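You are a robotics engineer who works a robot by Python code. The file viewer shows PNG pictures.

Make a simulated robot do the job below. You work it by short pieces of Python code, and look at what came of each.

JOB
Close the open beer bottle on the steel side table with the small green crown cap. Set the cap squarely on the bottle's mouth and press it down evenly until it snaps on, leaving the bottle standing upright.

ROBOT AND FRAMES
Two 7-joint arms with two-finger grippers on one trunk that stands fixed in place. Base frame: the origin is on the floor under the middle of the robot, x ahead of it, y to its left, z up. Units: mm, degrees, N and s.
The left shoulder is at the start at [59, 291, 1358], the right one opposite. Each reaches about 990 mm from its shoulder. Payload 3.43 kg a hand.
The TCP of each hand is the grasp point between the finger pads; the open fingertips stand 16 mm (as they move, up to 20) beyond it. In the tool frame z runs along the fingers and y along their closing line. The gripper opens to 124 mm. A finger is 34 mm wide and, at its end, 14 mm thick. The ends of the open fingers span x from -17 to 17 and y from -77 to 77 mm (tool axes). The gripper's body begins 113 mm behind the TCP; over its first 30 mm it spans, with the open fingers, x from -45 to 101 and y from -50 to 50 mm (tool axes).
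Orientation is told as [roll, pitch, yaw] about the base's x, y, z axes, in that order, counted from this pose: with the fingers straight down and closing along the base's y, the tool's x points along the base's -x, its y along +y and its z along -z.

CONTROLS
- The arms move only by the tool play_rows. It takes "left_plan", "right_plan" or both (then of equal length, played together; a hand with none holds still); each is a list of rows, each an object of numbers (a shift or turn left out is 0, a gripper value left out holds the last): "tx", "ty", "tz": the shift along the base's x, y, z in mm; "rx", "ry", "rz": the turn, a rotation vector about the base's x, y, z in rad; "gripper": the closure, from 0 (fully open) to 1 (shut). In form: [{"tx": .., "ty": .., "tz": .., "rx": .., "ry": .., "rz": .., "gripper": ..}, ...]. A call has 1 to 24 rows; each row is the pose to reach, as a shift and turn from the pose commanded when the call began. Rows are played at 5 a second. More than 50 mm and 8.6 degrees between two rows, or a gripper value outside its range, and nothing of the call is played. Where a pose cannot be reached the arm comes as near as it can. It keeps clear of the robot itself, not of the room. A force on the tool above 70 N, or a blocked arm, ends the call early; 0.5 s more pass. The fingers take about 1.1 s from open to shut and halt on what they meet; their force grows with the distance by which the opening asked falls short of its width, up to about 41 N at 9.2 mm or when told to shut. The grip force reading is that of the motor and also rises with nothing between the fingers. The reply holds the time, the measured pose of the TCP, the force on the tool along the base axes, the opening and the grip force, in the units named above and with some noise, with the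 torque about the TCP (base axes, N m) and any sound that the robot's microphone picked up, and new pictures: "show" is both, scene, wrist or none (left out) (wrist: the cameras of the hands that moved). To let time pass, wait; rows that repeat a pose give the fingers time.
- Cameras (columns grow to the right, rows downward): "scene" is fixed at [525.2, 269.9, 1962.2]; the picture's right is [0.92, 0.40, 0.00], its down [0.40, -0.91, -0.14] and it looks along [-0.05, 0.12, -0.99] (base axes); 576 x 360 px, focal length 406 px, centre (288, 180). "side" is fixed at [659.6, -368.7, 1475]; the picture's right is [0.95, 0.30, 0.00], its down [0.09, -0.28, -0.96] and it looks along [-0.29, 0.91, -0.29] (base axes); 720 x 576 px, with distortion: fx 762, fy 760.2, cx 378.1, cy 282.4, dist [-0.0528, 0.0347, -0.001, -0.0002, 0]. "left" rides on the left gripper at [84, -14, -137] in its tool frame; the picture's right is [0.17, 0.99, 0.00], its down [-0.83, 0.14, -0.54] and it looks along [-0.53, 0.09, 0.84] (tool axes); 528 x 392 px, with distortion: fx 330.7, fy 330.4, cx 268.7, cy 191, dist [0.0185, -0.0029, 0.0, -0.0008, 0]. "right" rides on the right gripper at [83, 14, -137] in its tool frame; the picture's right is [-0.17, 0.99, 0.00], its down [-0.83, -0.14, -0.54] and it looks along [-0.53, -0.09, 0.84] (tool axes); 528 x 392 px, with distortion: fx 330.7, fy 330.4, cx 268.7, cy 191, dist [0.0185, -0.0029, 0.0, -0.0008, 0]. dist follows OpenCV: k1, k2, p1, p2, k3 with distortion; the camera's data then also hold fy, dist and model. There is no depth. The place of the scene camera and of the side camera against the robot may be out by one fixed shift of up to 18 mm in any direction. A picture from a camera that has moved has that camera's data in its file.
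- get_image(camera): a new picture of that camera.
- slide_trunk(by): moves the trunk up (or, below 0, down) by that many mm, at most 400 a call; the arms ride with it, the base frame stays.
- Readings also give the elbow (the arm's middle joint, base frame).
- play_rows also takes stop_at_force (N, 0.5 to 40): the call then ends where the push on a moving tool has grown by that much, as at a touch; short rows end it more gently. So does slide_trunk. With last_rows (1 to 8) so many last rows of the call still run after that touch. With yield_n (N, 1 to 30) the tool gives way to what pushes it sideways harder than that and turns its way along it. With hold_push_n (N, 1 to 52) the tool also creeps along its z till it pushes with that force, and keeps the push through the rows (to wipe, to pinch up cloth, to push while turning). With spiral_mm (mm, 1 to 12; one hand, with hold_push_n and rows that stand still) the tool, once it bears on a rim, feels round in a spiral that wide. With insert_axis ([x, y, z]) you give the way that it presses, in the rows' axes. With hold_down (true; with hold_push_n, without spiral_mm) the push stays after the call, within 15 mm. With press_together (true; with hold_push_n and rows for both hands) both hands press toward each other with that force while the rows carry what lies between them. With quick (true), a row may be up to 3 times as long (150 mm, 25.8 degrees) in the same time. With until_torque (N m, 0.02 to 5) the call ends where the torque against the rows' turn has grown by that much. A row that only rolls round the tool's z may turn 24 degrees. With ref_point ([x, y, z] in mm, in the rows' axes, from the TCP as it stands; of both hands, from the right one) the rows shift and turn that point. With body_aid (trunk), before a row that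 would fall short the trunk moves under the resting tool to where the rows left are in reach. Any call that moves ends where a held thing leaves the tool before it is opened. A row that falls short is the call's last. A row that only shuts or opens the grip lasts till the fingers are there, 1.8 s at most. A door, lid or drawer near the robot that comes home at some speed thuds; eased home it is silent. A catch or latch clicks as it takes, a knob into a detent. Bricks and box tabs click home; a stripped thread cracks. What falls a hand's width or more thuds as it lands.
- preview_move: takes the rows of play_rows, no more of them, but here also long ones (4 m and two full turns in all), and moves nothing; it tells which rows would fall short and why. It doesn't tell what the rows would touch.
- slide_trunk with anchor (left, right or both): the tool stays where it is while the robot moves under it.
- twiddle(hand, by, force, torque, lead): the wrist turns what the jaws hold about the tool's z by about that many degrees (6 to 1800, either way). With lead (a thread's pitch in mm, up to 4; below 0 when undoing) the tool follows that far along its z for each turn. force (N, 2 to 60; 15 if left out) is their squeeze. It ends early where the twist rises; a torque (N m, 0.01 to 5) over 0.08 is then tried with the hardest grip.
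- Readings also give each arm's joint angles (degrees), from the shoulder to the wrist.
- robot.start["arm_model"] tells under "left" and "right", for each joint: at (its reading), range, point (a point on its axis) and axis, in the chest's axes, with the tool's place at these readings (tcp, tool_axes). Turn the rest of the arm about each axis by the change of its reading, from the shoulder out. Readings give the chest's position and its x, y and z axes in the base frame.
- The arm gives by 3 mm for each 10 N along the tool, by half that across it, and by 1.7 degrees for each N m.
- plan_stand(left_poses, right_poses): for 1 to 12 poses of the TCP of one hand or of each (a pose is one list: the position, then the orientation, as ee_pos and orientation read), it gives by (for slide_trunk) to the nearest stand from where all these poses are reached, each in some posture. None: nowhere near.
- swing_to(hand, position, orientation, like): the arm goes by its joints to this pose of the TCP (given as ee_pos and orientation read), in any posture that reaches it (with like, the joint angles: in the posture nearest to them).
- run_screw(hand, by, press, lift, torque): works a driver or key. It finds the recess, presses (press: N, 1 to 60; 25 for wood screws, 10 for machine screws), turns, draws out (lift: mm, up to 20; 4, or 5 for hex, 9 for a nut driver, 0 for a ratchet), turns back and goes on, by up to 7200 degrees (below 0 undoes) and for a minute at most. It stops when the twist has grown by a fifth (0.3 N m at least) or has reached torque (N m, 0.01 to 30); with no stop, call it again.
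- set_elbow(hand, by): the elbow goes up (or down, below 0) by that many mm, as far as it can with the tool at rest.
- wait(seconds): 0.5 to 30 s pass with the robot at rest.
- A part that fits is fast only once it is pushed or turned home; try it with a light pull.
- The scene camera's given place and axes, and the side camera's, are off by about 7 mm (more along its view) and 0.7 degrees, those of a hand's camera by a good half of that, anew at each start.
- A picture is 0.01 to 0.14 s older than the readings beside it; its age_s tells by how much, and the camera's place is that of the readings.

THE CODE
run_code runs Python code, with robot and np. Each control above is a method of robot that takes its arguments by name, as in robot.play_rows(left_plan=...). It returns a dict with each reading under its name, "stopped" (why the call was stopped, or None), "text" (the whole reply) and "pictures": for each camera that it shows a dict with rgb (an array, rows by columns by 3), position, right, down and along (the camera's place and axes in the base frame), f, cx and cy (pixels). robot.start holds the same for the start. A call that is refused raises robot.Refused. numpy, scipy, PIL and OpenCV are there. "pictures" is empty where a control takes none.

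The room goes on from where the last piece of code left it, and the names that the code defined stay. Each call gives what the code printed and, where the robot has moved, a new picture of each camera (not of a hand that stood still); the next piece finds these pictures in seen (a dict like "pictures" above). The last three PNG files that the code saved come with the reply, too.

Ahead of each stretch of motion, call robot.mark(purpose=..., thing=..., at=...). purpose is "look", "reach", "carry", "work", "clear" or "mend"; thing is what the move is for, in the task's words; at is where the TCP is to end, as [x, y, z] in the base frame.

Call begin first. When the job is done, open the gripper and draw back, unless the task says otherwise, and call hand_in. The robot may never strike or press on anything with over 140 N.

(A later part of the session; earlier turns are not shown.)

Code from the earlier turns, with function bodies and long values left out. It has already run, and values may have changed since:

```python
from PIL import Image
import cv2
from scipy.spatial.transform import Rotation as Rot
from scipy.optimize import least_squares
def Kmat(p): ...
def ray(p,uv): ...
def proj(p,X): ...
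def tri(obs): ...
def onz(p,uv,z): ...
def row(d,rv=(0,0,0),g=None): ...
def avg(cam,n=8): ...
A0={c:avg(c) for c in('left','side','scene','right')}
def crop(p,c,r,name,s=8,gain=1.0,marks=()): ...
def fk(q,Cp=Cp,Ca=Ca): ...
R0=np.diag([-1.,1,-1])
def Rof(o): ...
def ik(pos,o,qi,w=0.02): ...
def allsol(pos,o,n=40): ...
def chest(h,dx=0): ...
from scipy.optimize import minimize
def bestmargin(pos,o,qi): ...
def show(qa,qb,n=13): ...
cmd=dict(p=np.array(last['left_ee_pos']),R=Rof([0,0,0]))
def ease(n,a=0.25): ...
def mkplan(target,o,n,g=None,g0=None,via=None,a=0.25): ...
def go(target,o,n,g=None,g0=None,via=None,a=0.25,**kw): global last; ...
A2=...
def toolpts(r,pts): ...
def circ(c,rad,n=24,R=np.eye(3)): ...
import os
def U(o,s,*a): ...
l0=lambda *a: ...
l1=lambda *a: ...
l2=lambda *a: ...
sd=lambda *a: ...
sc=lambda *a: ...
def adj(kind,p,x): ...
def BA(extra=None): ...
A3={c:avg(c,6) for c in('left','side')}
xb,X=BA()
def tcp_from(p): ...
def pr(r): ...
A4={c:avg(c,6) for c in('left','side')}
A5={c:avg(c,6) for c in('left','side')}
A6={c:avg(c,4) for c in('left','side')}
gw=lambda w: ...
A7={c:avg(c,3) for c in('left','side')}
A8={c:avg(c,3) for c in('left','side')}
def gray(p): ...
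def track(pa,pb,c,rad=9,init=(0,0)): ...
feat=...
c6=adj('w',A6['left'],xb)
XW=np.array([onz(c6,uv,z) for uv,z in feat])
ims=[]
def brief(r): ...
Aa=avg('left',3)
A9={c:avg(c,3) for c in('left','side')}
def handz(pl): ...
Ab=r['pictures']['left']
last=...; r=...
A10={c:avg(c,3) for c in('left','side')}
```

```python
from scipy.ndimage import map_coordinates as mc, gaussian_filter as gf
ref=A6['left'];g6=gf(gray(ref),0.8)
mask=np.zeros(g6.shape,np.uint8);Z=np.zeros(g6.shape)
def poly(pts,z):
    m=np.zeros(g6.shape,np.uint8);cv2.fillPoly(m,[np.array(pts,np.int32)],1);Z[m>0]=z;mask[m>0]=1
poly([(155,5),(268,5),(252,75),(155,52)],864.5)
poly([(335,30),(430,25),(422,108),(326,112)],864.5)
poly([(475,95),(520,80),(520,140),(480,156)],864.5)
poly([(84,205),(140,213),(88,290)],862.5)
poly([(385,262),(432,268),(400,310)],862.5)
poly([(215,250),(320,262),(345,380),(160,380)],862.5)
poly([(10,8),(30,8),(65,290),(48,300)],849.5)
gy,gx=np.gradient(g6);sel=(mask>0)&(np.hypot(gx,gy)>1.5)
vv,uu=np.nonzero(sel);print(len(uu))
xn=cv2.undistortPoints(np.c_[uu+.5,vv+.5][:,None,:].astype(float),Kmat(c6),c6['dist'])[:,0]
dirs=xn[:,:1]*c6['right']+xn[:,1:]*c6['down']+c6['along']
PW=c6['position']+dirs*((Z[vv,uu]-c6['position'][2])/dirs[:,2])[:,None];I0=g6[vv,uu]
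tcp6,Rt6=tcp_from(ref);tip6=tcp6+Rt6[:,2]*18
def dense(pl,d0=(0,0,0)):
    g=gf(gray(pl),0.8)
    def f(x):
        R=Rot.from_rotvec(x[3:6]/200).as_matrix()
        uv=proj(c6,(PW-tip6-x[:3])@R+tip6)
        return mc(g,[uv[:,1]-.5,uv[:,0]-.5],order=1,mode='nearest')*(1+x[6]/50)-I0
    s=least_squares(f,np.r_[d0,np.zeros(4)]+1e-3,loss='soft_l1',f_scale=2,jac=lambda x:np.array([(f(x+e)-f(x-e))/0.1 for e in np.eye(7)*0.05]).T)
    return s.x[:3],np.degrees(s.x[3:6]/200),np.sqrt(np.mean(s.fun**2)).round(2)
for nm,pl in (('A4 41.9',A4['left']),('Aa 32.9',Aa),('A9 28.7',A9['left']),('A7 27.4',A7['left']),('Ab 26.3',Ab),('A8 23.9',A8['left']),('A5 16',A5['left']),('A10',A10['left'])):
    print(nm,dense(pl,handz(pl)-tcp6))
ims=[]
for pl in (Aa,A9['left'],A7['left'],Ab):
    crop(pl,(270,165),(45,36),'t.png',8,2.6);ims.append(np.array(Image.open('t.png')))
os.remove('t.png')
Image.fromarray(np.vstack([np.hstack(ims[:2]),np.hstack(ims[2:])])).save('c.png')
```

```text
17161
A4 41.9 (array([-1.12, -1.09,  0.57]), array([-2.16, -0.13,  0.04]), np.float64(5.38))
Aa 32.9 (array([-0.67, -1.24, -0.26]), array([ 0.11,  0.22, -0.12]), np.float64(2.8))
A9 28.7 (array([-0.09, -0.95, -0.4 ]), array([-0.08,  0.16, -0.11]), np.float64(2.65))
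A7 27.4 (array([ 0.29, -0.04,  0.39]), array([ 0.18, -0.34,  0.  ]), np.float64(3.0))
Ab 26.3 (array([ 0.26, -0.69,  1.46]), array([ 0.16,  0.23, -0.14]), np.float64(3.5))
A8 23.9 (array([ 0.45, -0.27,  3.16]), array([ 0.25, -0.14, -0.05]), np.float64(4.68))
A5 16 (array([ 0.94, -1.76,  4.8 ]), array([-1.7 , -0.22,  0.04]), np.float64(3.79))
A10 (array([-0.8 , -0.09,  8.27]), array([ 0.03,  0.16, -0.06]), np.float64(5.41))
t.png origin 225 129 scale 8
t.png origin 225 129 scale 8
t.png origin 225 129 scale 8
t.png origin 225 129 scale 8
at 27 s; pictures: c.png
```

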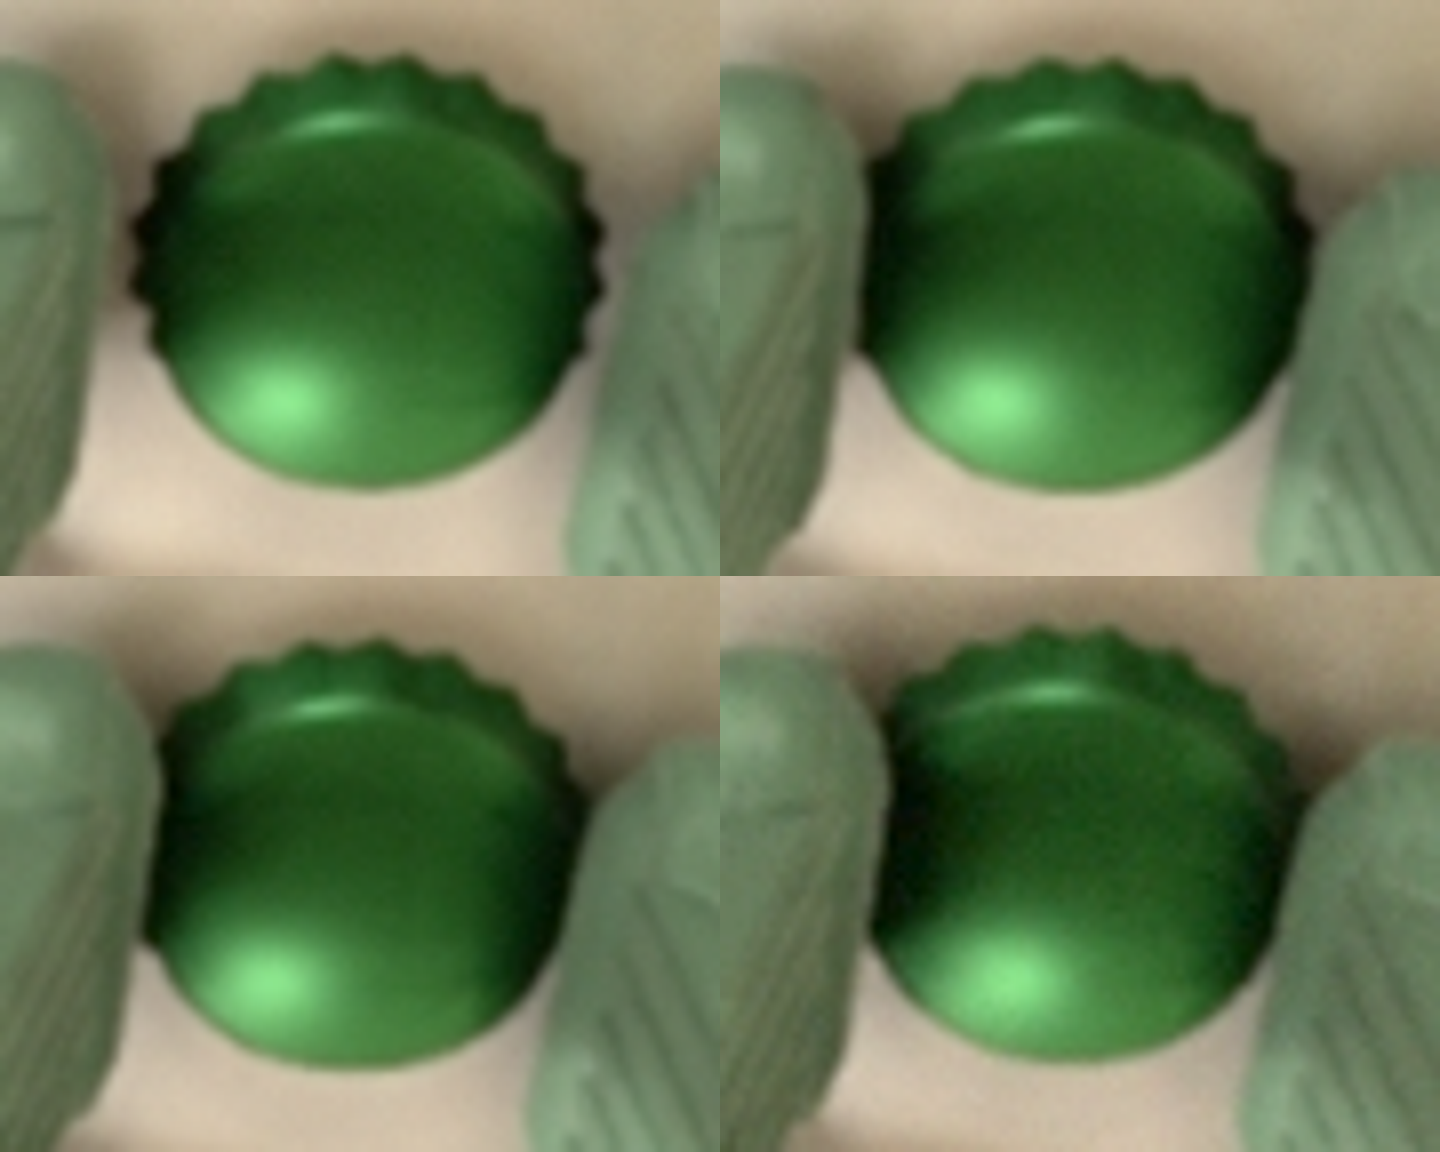

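```python
ZT=850.0
def edge(pl,ys=(630,645,660,675,690)):
    c=adj('w',pl,xb);b=gf(pl['rgbf'][:,:,2],0.5);out=[]
    for y in ys:
        xs=np.arange(272,296,0.1);uv=proj(c,np.c_[xs,np.full_like(xs,y),np.full_like(xs,ZT)])
        v=mc(b,[uv[:,1]-.5,uv[:,0]-.5],order=3);out.append(xs[np.argmax(np.gradient(v))])
    return np.array(out)
for pl in (A2['left'],A3['left'],A6['left'],A10['left']): print(edge(pl))
def capfit(pl,c0,r=45):
    a=pl['rgbf'];g=(a[:,:,1]-a[:,:,0]);return None
c10=adj('w',A10['left'],xb)
print(onz(c10,U((192,95),7,553,435),853.2),tcp_from(A10['left'])[0])
def RR(rho,yaw=-90,pitch=0): return Rot.from_euler('y',-rho,degrees=True).as_matrix()@Rof([0,pitch,yaw])
def oof(R): return Rot.from_matrix(R@R0.T).as_euler('xyz',degrees=True)
print(oof(RR(20)),RR(20))
cmd['p']=np.array([399.6,665.9,878.1]);cmd['R']=Rof([0.1,-0.9,-85.1])
def rows_to(poses):
    return [row(np.array(p)-cmd['p'],Rot.from_matrix(R@cmd['R'].T).as_rotvec(),g) for p,R,g in poses]
for rho in (12,20,35):
    print(rho,robot.preview_move(left_plan=rows_to([([399.6,665.5,871],RR(0),None),([291,665.5,871],RR(0),None),([287,665.5,861],RR(rho),None),([300,665,900],RR(rho),None),([500,650,1140],RR(rho),None),([638,642,1150],RR(rho),None),([638,642,1115],RR(rho),None)]))['text'])
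```

```text
[281.5 281.4 281.4 281.3 281.2]
[281.9 281.9 281.9 281.9 281.8]
[281.8 281.8 281.8 281.8 281.8]
[281.4 281.5 281.5 281.5 281.4]
[398.86 665.04 853.2 ] [399.33 665.35 878.11]
[ 20.   0. -90.] [[-0.    0.94  0.34]
 [ 1.    0.    0.  ]
 [-0.    0.34 -0.94]]
12 every row is in reach
20 every row is in reach
35 every row is in reach
at 27 s; pictures: scene, side
```

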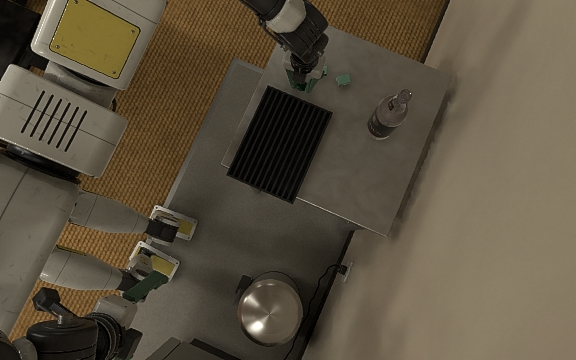

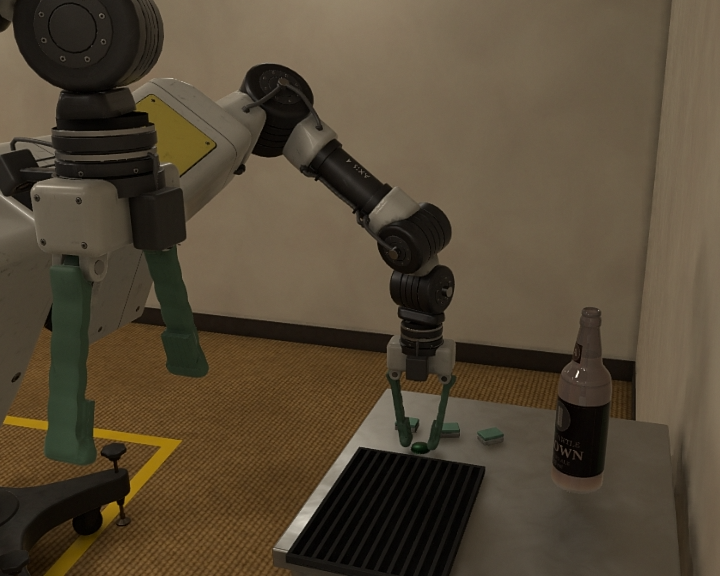

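```python
def play(poses,**kw):
    global last
    r=robot.play_rows(left_plan=rows_to(poses),**kw);last=r
    if r['stopped']: cmd['p']=np.array(r['left_ee_pos']);cmd['R']=Rof(r['left_orientation'])
    else: cmd['p']=np.array(poses[-1][0],float);cmd['R']=poses[-1][1]
    pr(r);return r
robot.mark(purpose="work",thing="green crown cap (slide it to the table's edge)",at=[289,665.3,870.7])
poses=[([399.2,665.5,878],RR(0,-86.5,-0.6),gw(33)),([398.9,665.3,877],RR(0,-88,-0.3),gw(33)),([398.8,665.3,874],RR(0,-89.5),gw(33)),([398.8,665.3,871.2],RR(0),gw(33))]
for s in ease(15,0.3): poses.append(([398.8+(288.5-398.8)*s,665.3,870.7],RR(0),gw(33)))
play(poses)
B1={c:avg(c,4) for c in('left','side','scene')}
print(tcp_from(B1['left'])[0])
def views3(B,cs):
    crop(B['left'],(272,165),(80,70),'a.png',7,1.8)
    crop(B['side'],cs,(35,30),'b.png',14,1.6)
views3(B1,proj(adj('side',B1['side'],xb),[289,665,865]))
```

```text
clock: 31.4
left_ee_pos: [286.5, 665.3, 870.7]
left_orientation: [-0.2, 0.0, -90.1]
left_contact_force: [0.6, -0.7, 0.8]
left_ft_torque: [-0.01, -0.01, -0.02]
left_grip_width: 32.8
left_grasp_force: 0.1
left_joint angles: [27.1, 118.7, -46.4, 115.0, -34.8, 8.7, 17.6]
left_elbow: [116.7, 641.1, 1412.0]
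left joints allow a turn about the tool's z of: [200.0, -160.0]
[287.95 666.13 870.17]
a.png origin 192 95 scale 7
b.png origin 319 402 scale 14
at 31 s; pictures: scene, left, side, a.png, b.png
```

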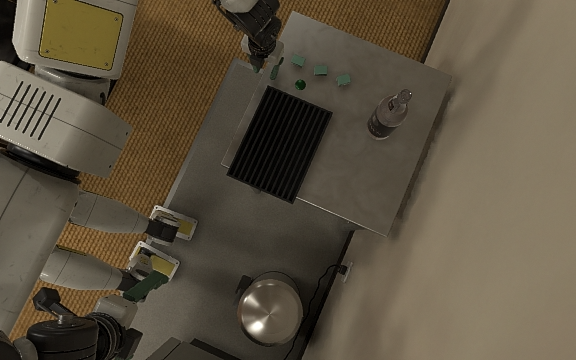

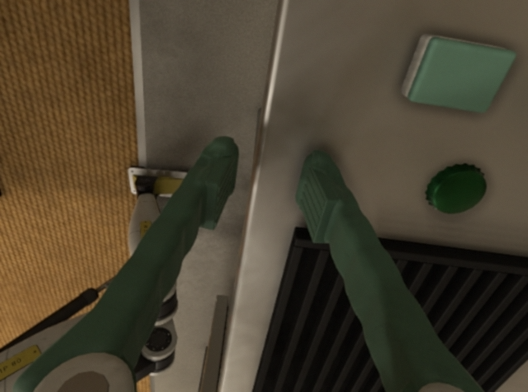

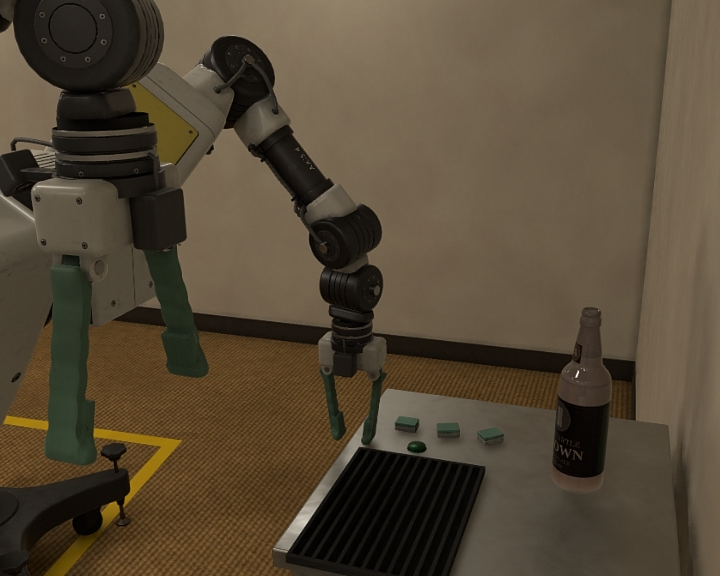

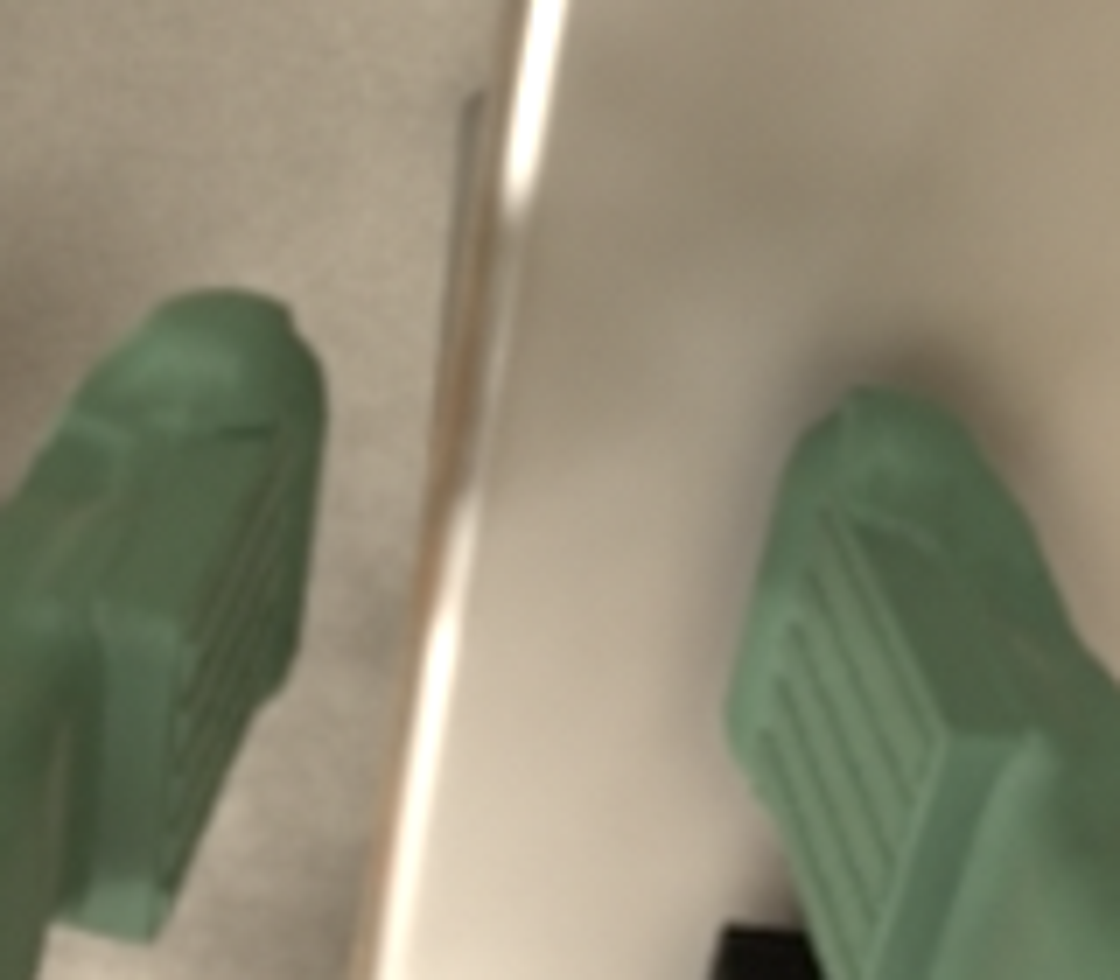

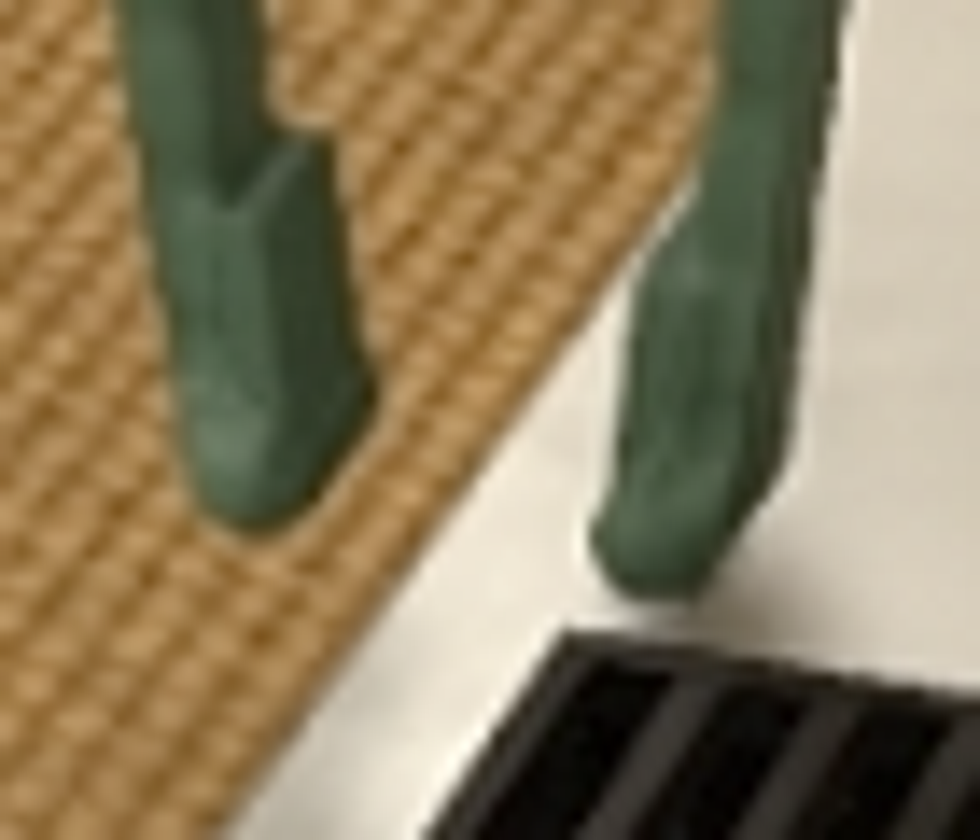

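```python
def findcap(p,kind,z=853.4):
    a=p['rgbf'] if 'rgbf' in p else p['rgb'].astype(float)
    a=gf(a,(0.7,0.7,0))
    m=((a[:,:,0]<0.5*a[:,:,1])&(a[:,:,2]<0.5*a[:,:,1])&(a[:,:,1]>12)).astype(np.uint8)
    n,l,st,ce=cv2.connectedComponentsWithStats(m)
    i=1+np.argmax(st[1:,4]);uv=ce[i]+.5
    return onz(adj(kind,p,xb),uv,z),uv,st[i,4]
for A in (A10,B1):
    print(findcap(A['left'],'w'),findcap(A['side'],'side'))
print(last['chest position'])
crop(B1['left'],(456,188),(50,42),'a.png',9,2.6)
crop(B1['side'],(416,446),(22,14),'b.png',16,2.0)
crop(B1['left'],(270,190),(80,65),'c.png',8,2.6)
```

```text
(array([398.62, 666.36, 853.4 ]), array([271.17, 155.11]), np.int32(1492)) (array([399.86, 658.41, 853.4 ]), array([419.78, 449.87]), np.int32(46))
(array([388.38, 669.31, 853.4 ]), array([455.2 , 186.01]), np.int32(1539)) (array([395.84, 658.68, 853.4 ]), array([417.35, 449.43]), np.int32(54))
[68.0, -0.7, 1260.9]
a.png origin 406 146 scale 9
b.png origin 394 432 scale 16
c.png origin 190 125 scale 8
at 31 s; pictures: a.png, b.png, c.png
```

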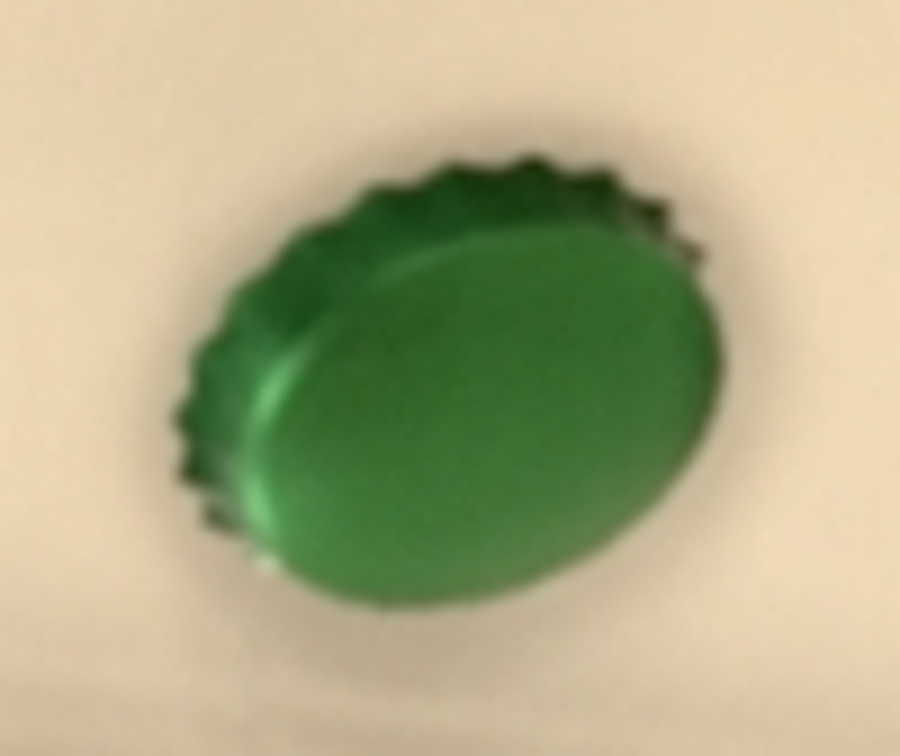

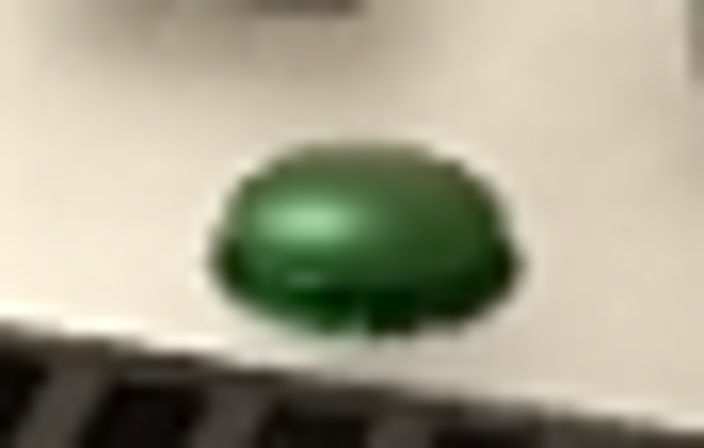

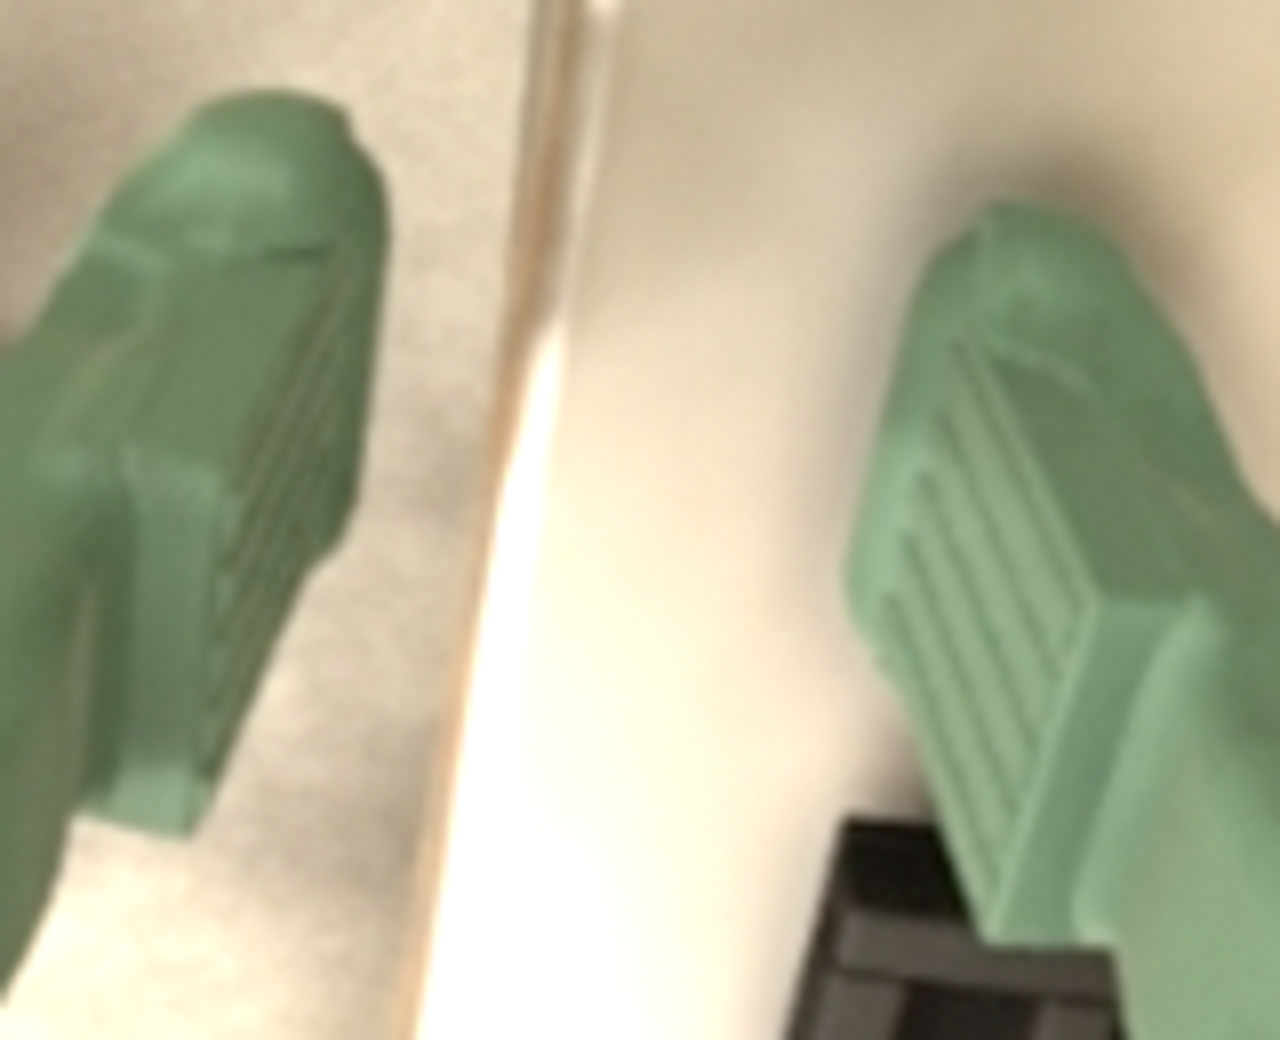

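```python
cb=adj('w',B1['left'],xb)
c1=onz(cb,U((406,146),9,448,384),853.6);c2=onz(adj('side',B1['side'],xb),U((394,432),16,366,240),852.4);print(c1,c2)
cx,cy=(c1[0]+c2[0])/2,c1[1]
robot.mark(purpose="mend",thing="green crown cap",at=[float(cx),float(cy),869.4])
p0=cmd['p'].copy();poses=[]
N=12
for i,s in enumerate(ease(N,0.3)):
    P_=[p0,p0+[15,0,28],np.array([cx,cy,905.]),np.array([cx,cy,872.])]
    p=(1-s)**3*P_[0]+3*s*(1-s)**2*P_[1]+3*s*s*(1-s)*P_[2]+s**3*P_[3]
    poses.append((p,RR(0),gw(36)))
poses+=[([cx,cy,870],RR(0),gw(36)),([cx,cy,868.5],RR(0),gw(36))]
play(poses)
pl=avg('left',2);print(findcap(pl,'w'),tcp_from(pl)[0])
robot.mark(purpose="work",thing="green crown cap (slide it to the table's edge)",at=[287,666,869.4])
play([([cx-d,cy,868.5],RR(0),None) for d in (2,5,8,11,14,17,20)])
B2={c:avg(c,3) for c in('left','side')}
print(findcap(B2['left'],'w'),tcp_from(B2['left'])[0])
views3(B2,proj(adj('side',B1['side'],xb),cmd['p']-[0,0,5]))
```

```text
[389.31 667.87 853.6 ] [392.75 667.53 852.4 ]
clock: 34.5
left_ee_pos: [391.0, 669.2, 869.4]
left_orientation: [-0.1, 0.0, -90.1]
left_contact_force: [0.1, 0.2, 4.2]
left_ft_torque: [0.0, -0.06, 0.03]
left_grip_width: 35.6
left_grasp_force: 0.0
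left_joint angles: [5.2, 114.2, -15.2, 102.0, -44.9, 13.5, 19.8]
left_elbow: [176.2, 645.4, 1373.6]
left joints allow a turn about the tool's z of: [210.0, -160.0]
(array([393.07, 668.75, 853.4 ]), array([274.51, 166.11]), np.int32(1725)) [391.77 668.51 868.24]
clock: 36.3
left_ee_pos: [376.5, 668.1, 875.9]
left_orientation: [1.2, 0.1, -90.2]
left_contact_force: [5.3, -1.2, 13.6]
left_ft_torque: [-0.01, -0.44, 0.0]
left_grip_width: 36.6
left_grasp_force: 2.6
left_joint angles: [12.8, 114.2, -22.6, 105.2, -43.6, 12.0, 19.3]
left_elbow: [156.6, 645.4, 1383.7]
left joints allow a turn about the tool's z of: [210.0, -160.0]
(array([387.56, 669.94, 853.4 ]), array([292.19, 160.88]), np.int32(1151)) [376.29 668.27 874.28]
a.png origin 192 95 scale 7
b.png origin 369 409 scale 14
at 36 s; pictures: scene, left, side, a.png, b.png
```

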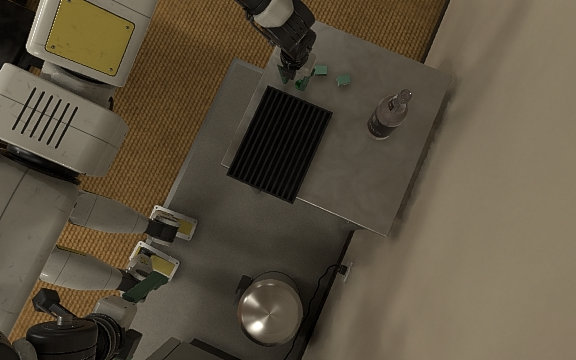

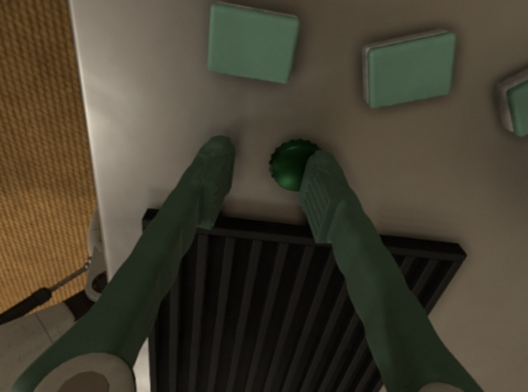

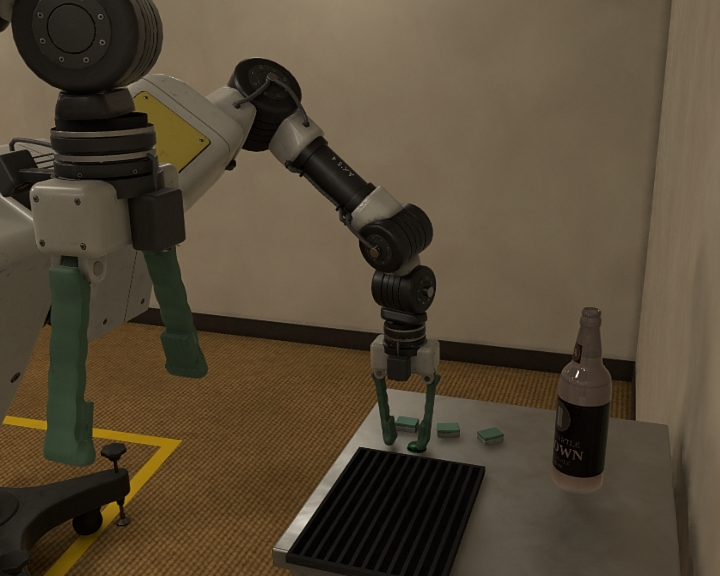

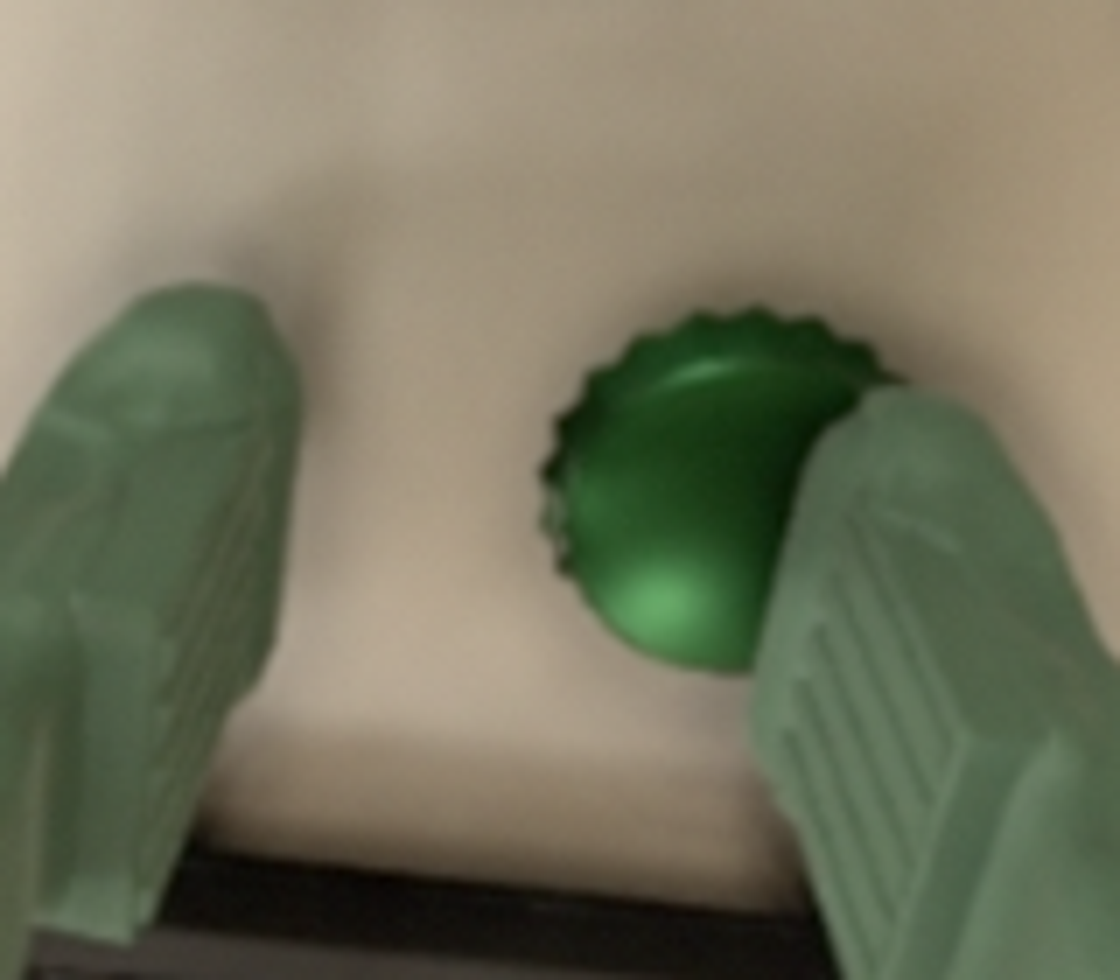

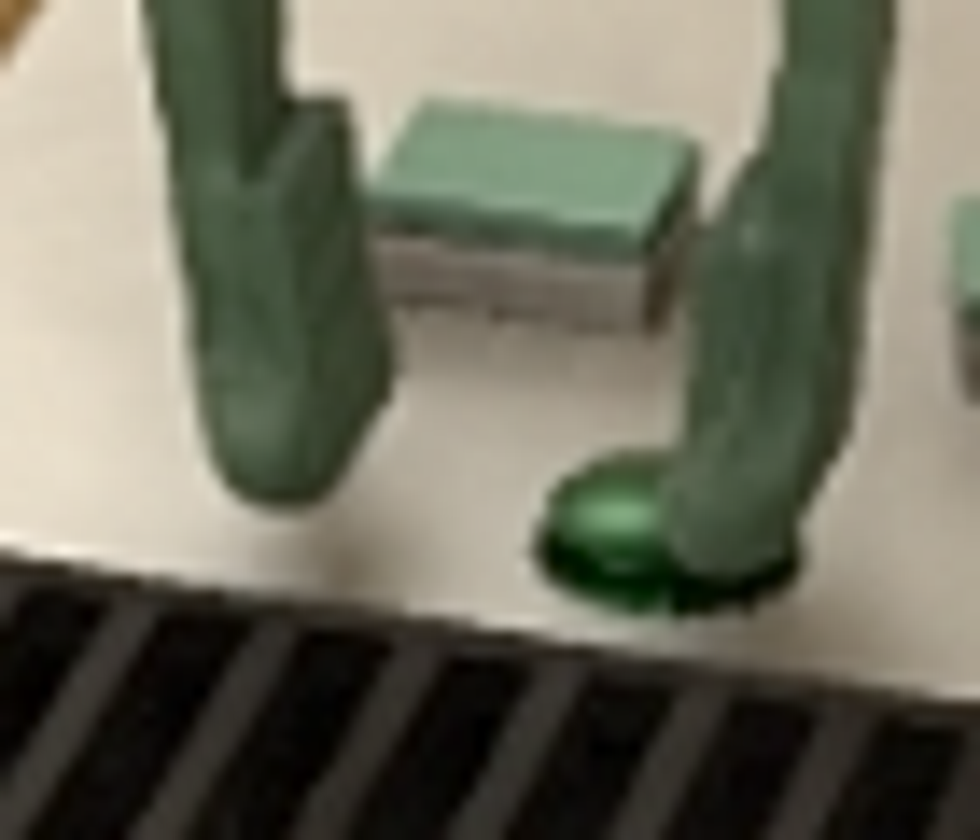

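```python
r=robot.wait(seconds=0.5);pr(r)
pl=avg('left',3)
print(onz(adj('w',B2['left'],xb),U((192,95),7,738,490),853.6),tcp_from(pl)[0],track(B2['left'],pl,(285,150),8))
# fingertip outlines against plain backgrounds
ims=[]
for p,c in ((A2['side'],(418,410)),(A10['side'],(420,438)),(B2['side'],(405,438))):
    crop(p,c,(32,16),'t.png',16,2.0);ims.append(np.array(Image.open('t.png')))
os.remove('t.png')
Image.fromarray(np.vstack(ims)).save('c.png')
```

```text
clock: 36.8
left_ee_pos: [376.5, 668.1, 875.7]
left_orientation: [1.1, 0.0, -90.2]
left_contact_force: [5.0, -0.4, 14.7]
left_mean force: [5.23, 0.08, 13.88]
left_ft_torque: [-0.02, -0.47, -0.06]
left_grip_width: 36.1
left_grasp_force: 2.1
left_joint angles: [12.7, 114.2, -22.6, 105.1, -43.6, 12.1, 19.3]
left_elbow: [157.2, 646.4, 1380.0]
[390.83 668.02 853.6 ] [376.34 668.28 874.22] [1.05 0.24]
t.png origin 386 394 scale 16
t.png origin 388 422 scale 16
t.png origin 373 422 scale 16
at 37 s; pictures: scene, side, c.png
```

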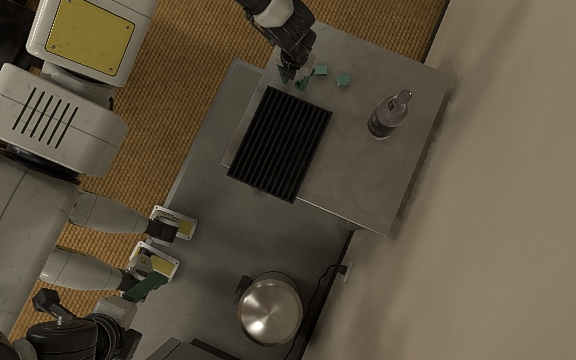

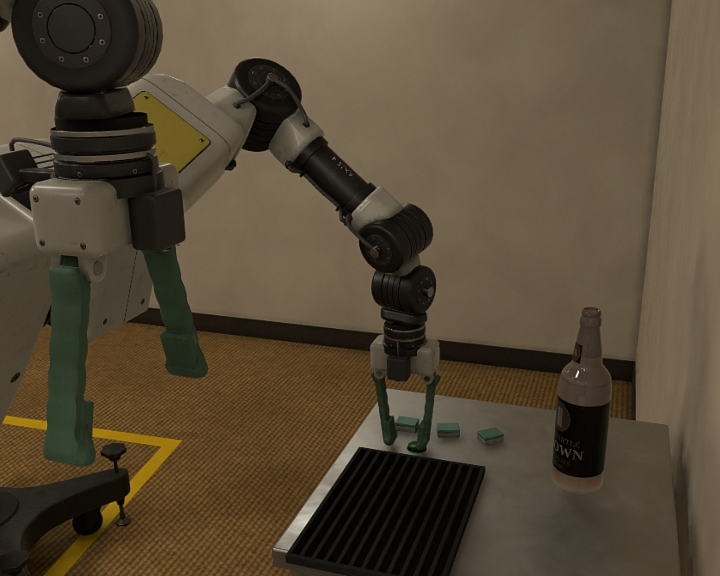

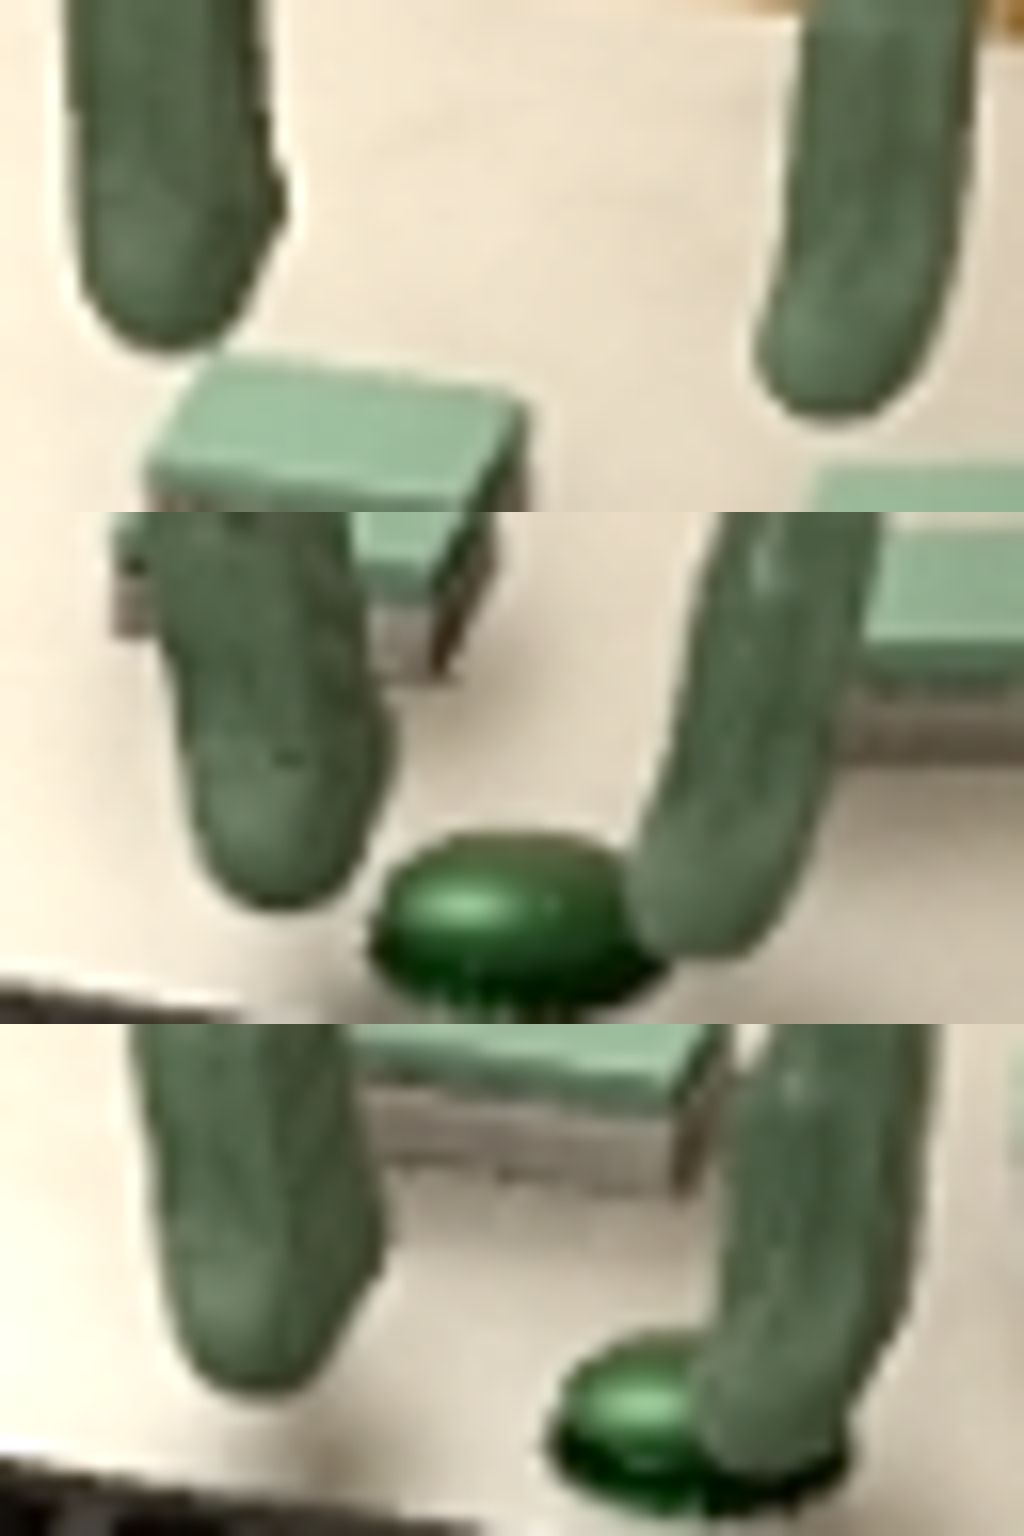

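```python
cx,cy=391.2,668.0
Tg=np.array([cx-0.4,cy-5.4,870.3])
robot.mark(purpose="mend",thing="green crown cap",at=[float(v) for v in Tg])
poses=[([375,667.9,874],RR(0),gw(36)),([379,667.3,880],RR(0,-90,-2.5),gw(36)),([385,666,884],RR(0,-90,-6.5),gw(36)),([389.5,664.2,884],RR(0,-90,-11),gw(36)),([Tg[0],662.9,881],RR(0,-90,-14),gw(36)),
       ([Tg[0],Tg[1],877],RR(0,-90,-15),gw(36)),([Tg[0],Tg[1],874],RR(0,-90,-15),gw(36)),([Tg[0],Tg[1],872],RR(0,-90,-15),gw(36)),(Tg,RR(0,-90,-15),gw(36))]
pv=robot.preview_move(left_plan=rows_to(poses));print(pv['text'])
if 'every row' in pv['text']:
    play(poses)
    B3={c:avg(c,3) for c in('left','side')}
    print(findcap(B3['left'],'w'),tcp_from(B3['left'])[0])
    views3(B3,proj(adj('side',B1['side'],xb),cmd['p']-[0,0,5]))
```

```text
every row is in reach
clock: 38.7
left_ee_pos: [390.4, 662.5, 871.2]
left_orientation: [-0.1, -15.0, -90.3]
left_contact_force: [0.2, 0.4, 3.2]
left_ft_torque: [0.07, 0.0, -0.02]
left_grip_width: 35.7
left_grasp_force: 0.0
left_joint angles: [4.5, 110.8, -15.3, 91.4, -43.8, 32.4, 11.6]
left_elbow: [165.3, 652.0, 1354.0]
left joints allow a turn about the tool's z of: [230.0, -170.0]
(array([393.09, 667.92, 853.4 ]), array([278.86, 146.49]), np.int32(1532)) [391.28 662.1  872.64]
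a.png origin 192 95 scale 7
b.png origin 380 411 scale 14
at 39 s; pictures: scene, left, side, a.png, b.png
```

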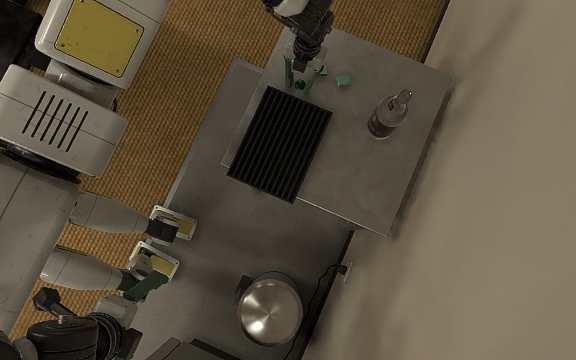

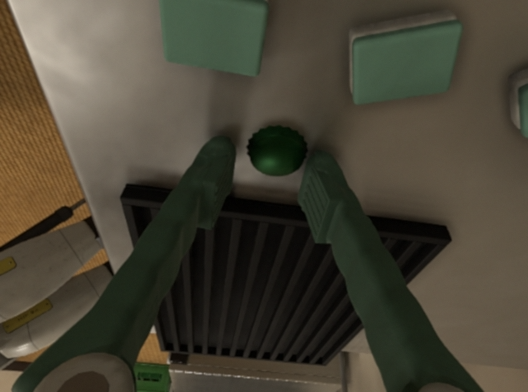

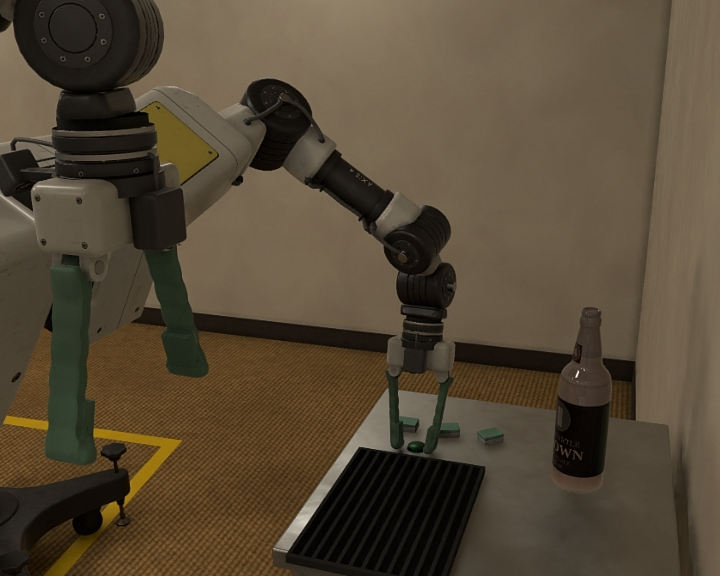

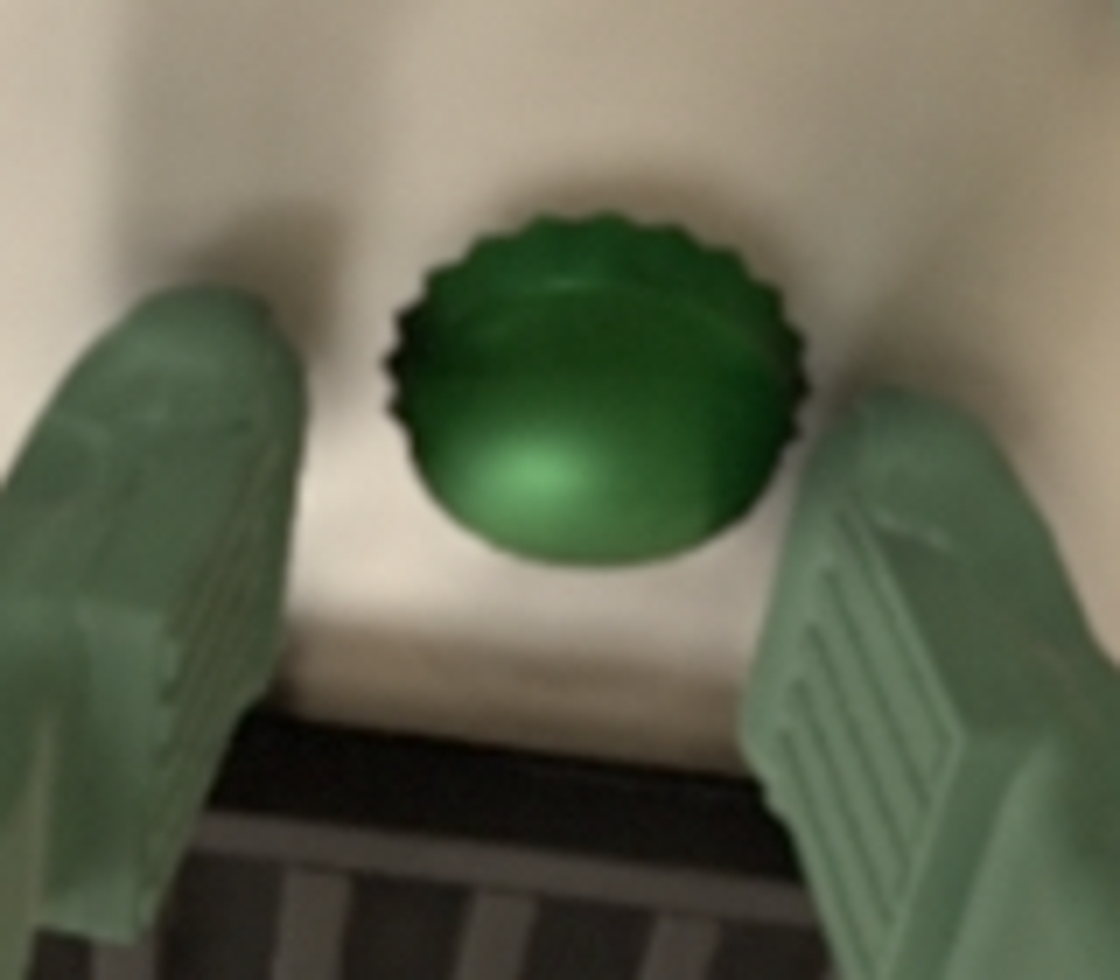

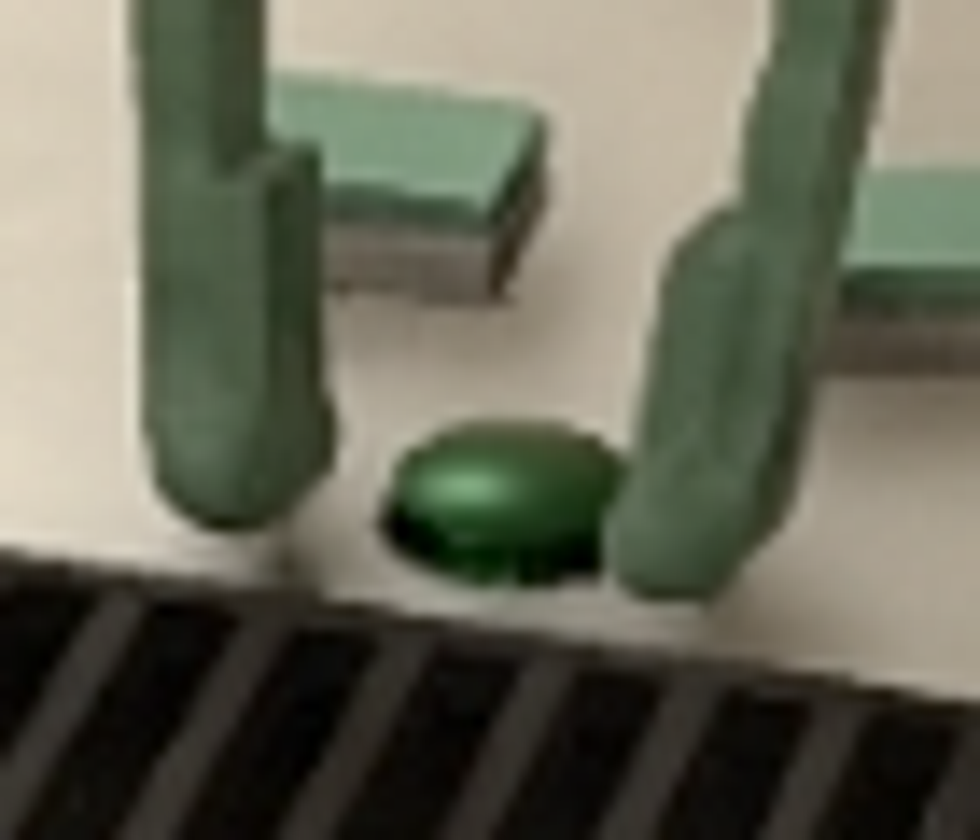

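```python
robot.mark(purpose="reach",thing="green crown cap",at=[392,662.6,871])
p=cmd['p']+[1.0,0.3,-0.8]
play([(p,cmd['R'],gw(32)),(p,cmd['R'],gw(25.5))])
B4={c:avg(c,3) for c in('left','side')}
print(findcap(B4['left'],'w'),tcp_from(B4['left'])[0])
views3(B4,proj(adj('side',B1['side'],xb),cmd['p']-[0,0,5]))
print(track(B3['side'],B4['side'],(416,362),14))
```

```text
clock: 39.4
left_ee_pos: [391.9, 663.3, 871.6]
left_orientation: [0.0, -14.9, -90.3]
left_contact_force: [0.4, -0.6, 3.3]
left_ft_torque: [-0.01, 0.04, -0.03]
left_grip_width: 29.2
left_grasp_force: 11.4
left_joint angles: [4.1, 110.8, -15.0, 91.2, -43.7, 32.4, 11.6]
left_elbow: [168.4, 653.4, 1352.6]
left joints allow a turn about the tool's z of: [230.0, -170.0]
(array([390.74, 668.68, 853.4 ]), array([273.94, 146.74]), np.int32(1484)) [391.54 662.17 870.98]
a.png origin 192 95 scale 7
b.png origin 381 412 scale 14
[0.29 0.23]
at 39 s; pictures: scene, left, side, a.png, b.png
```

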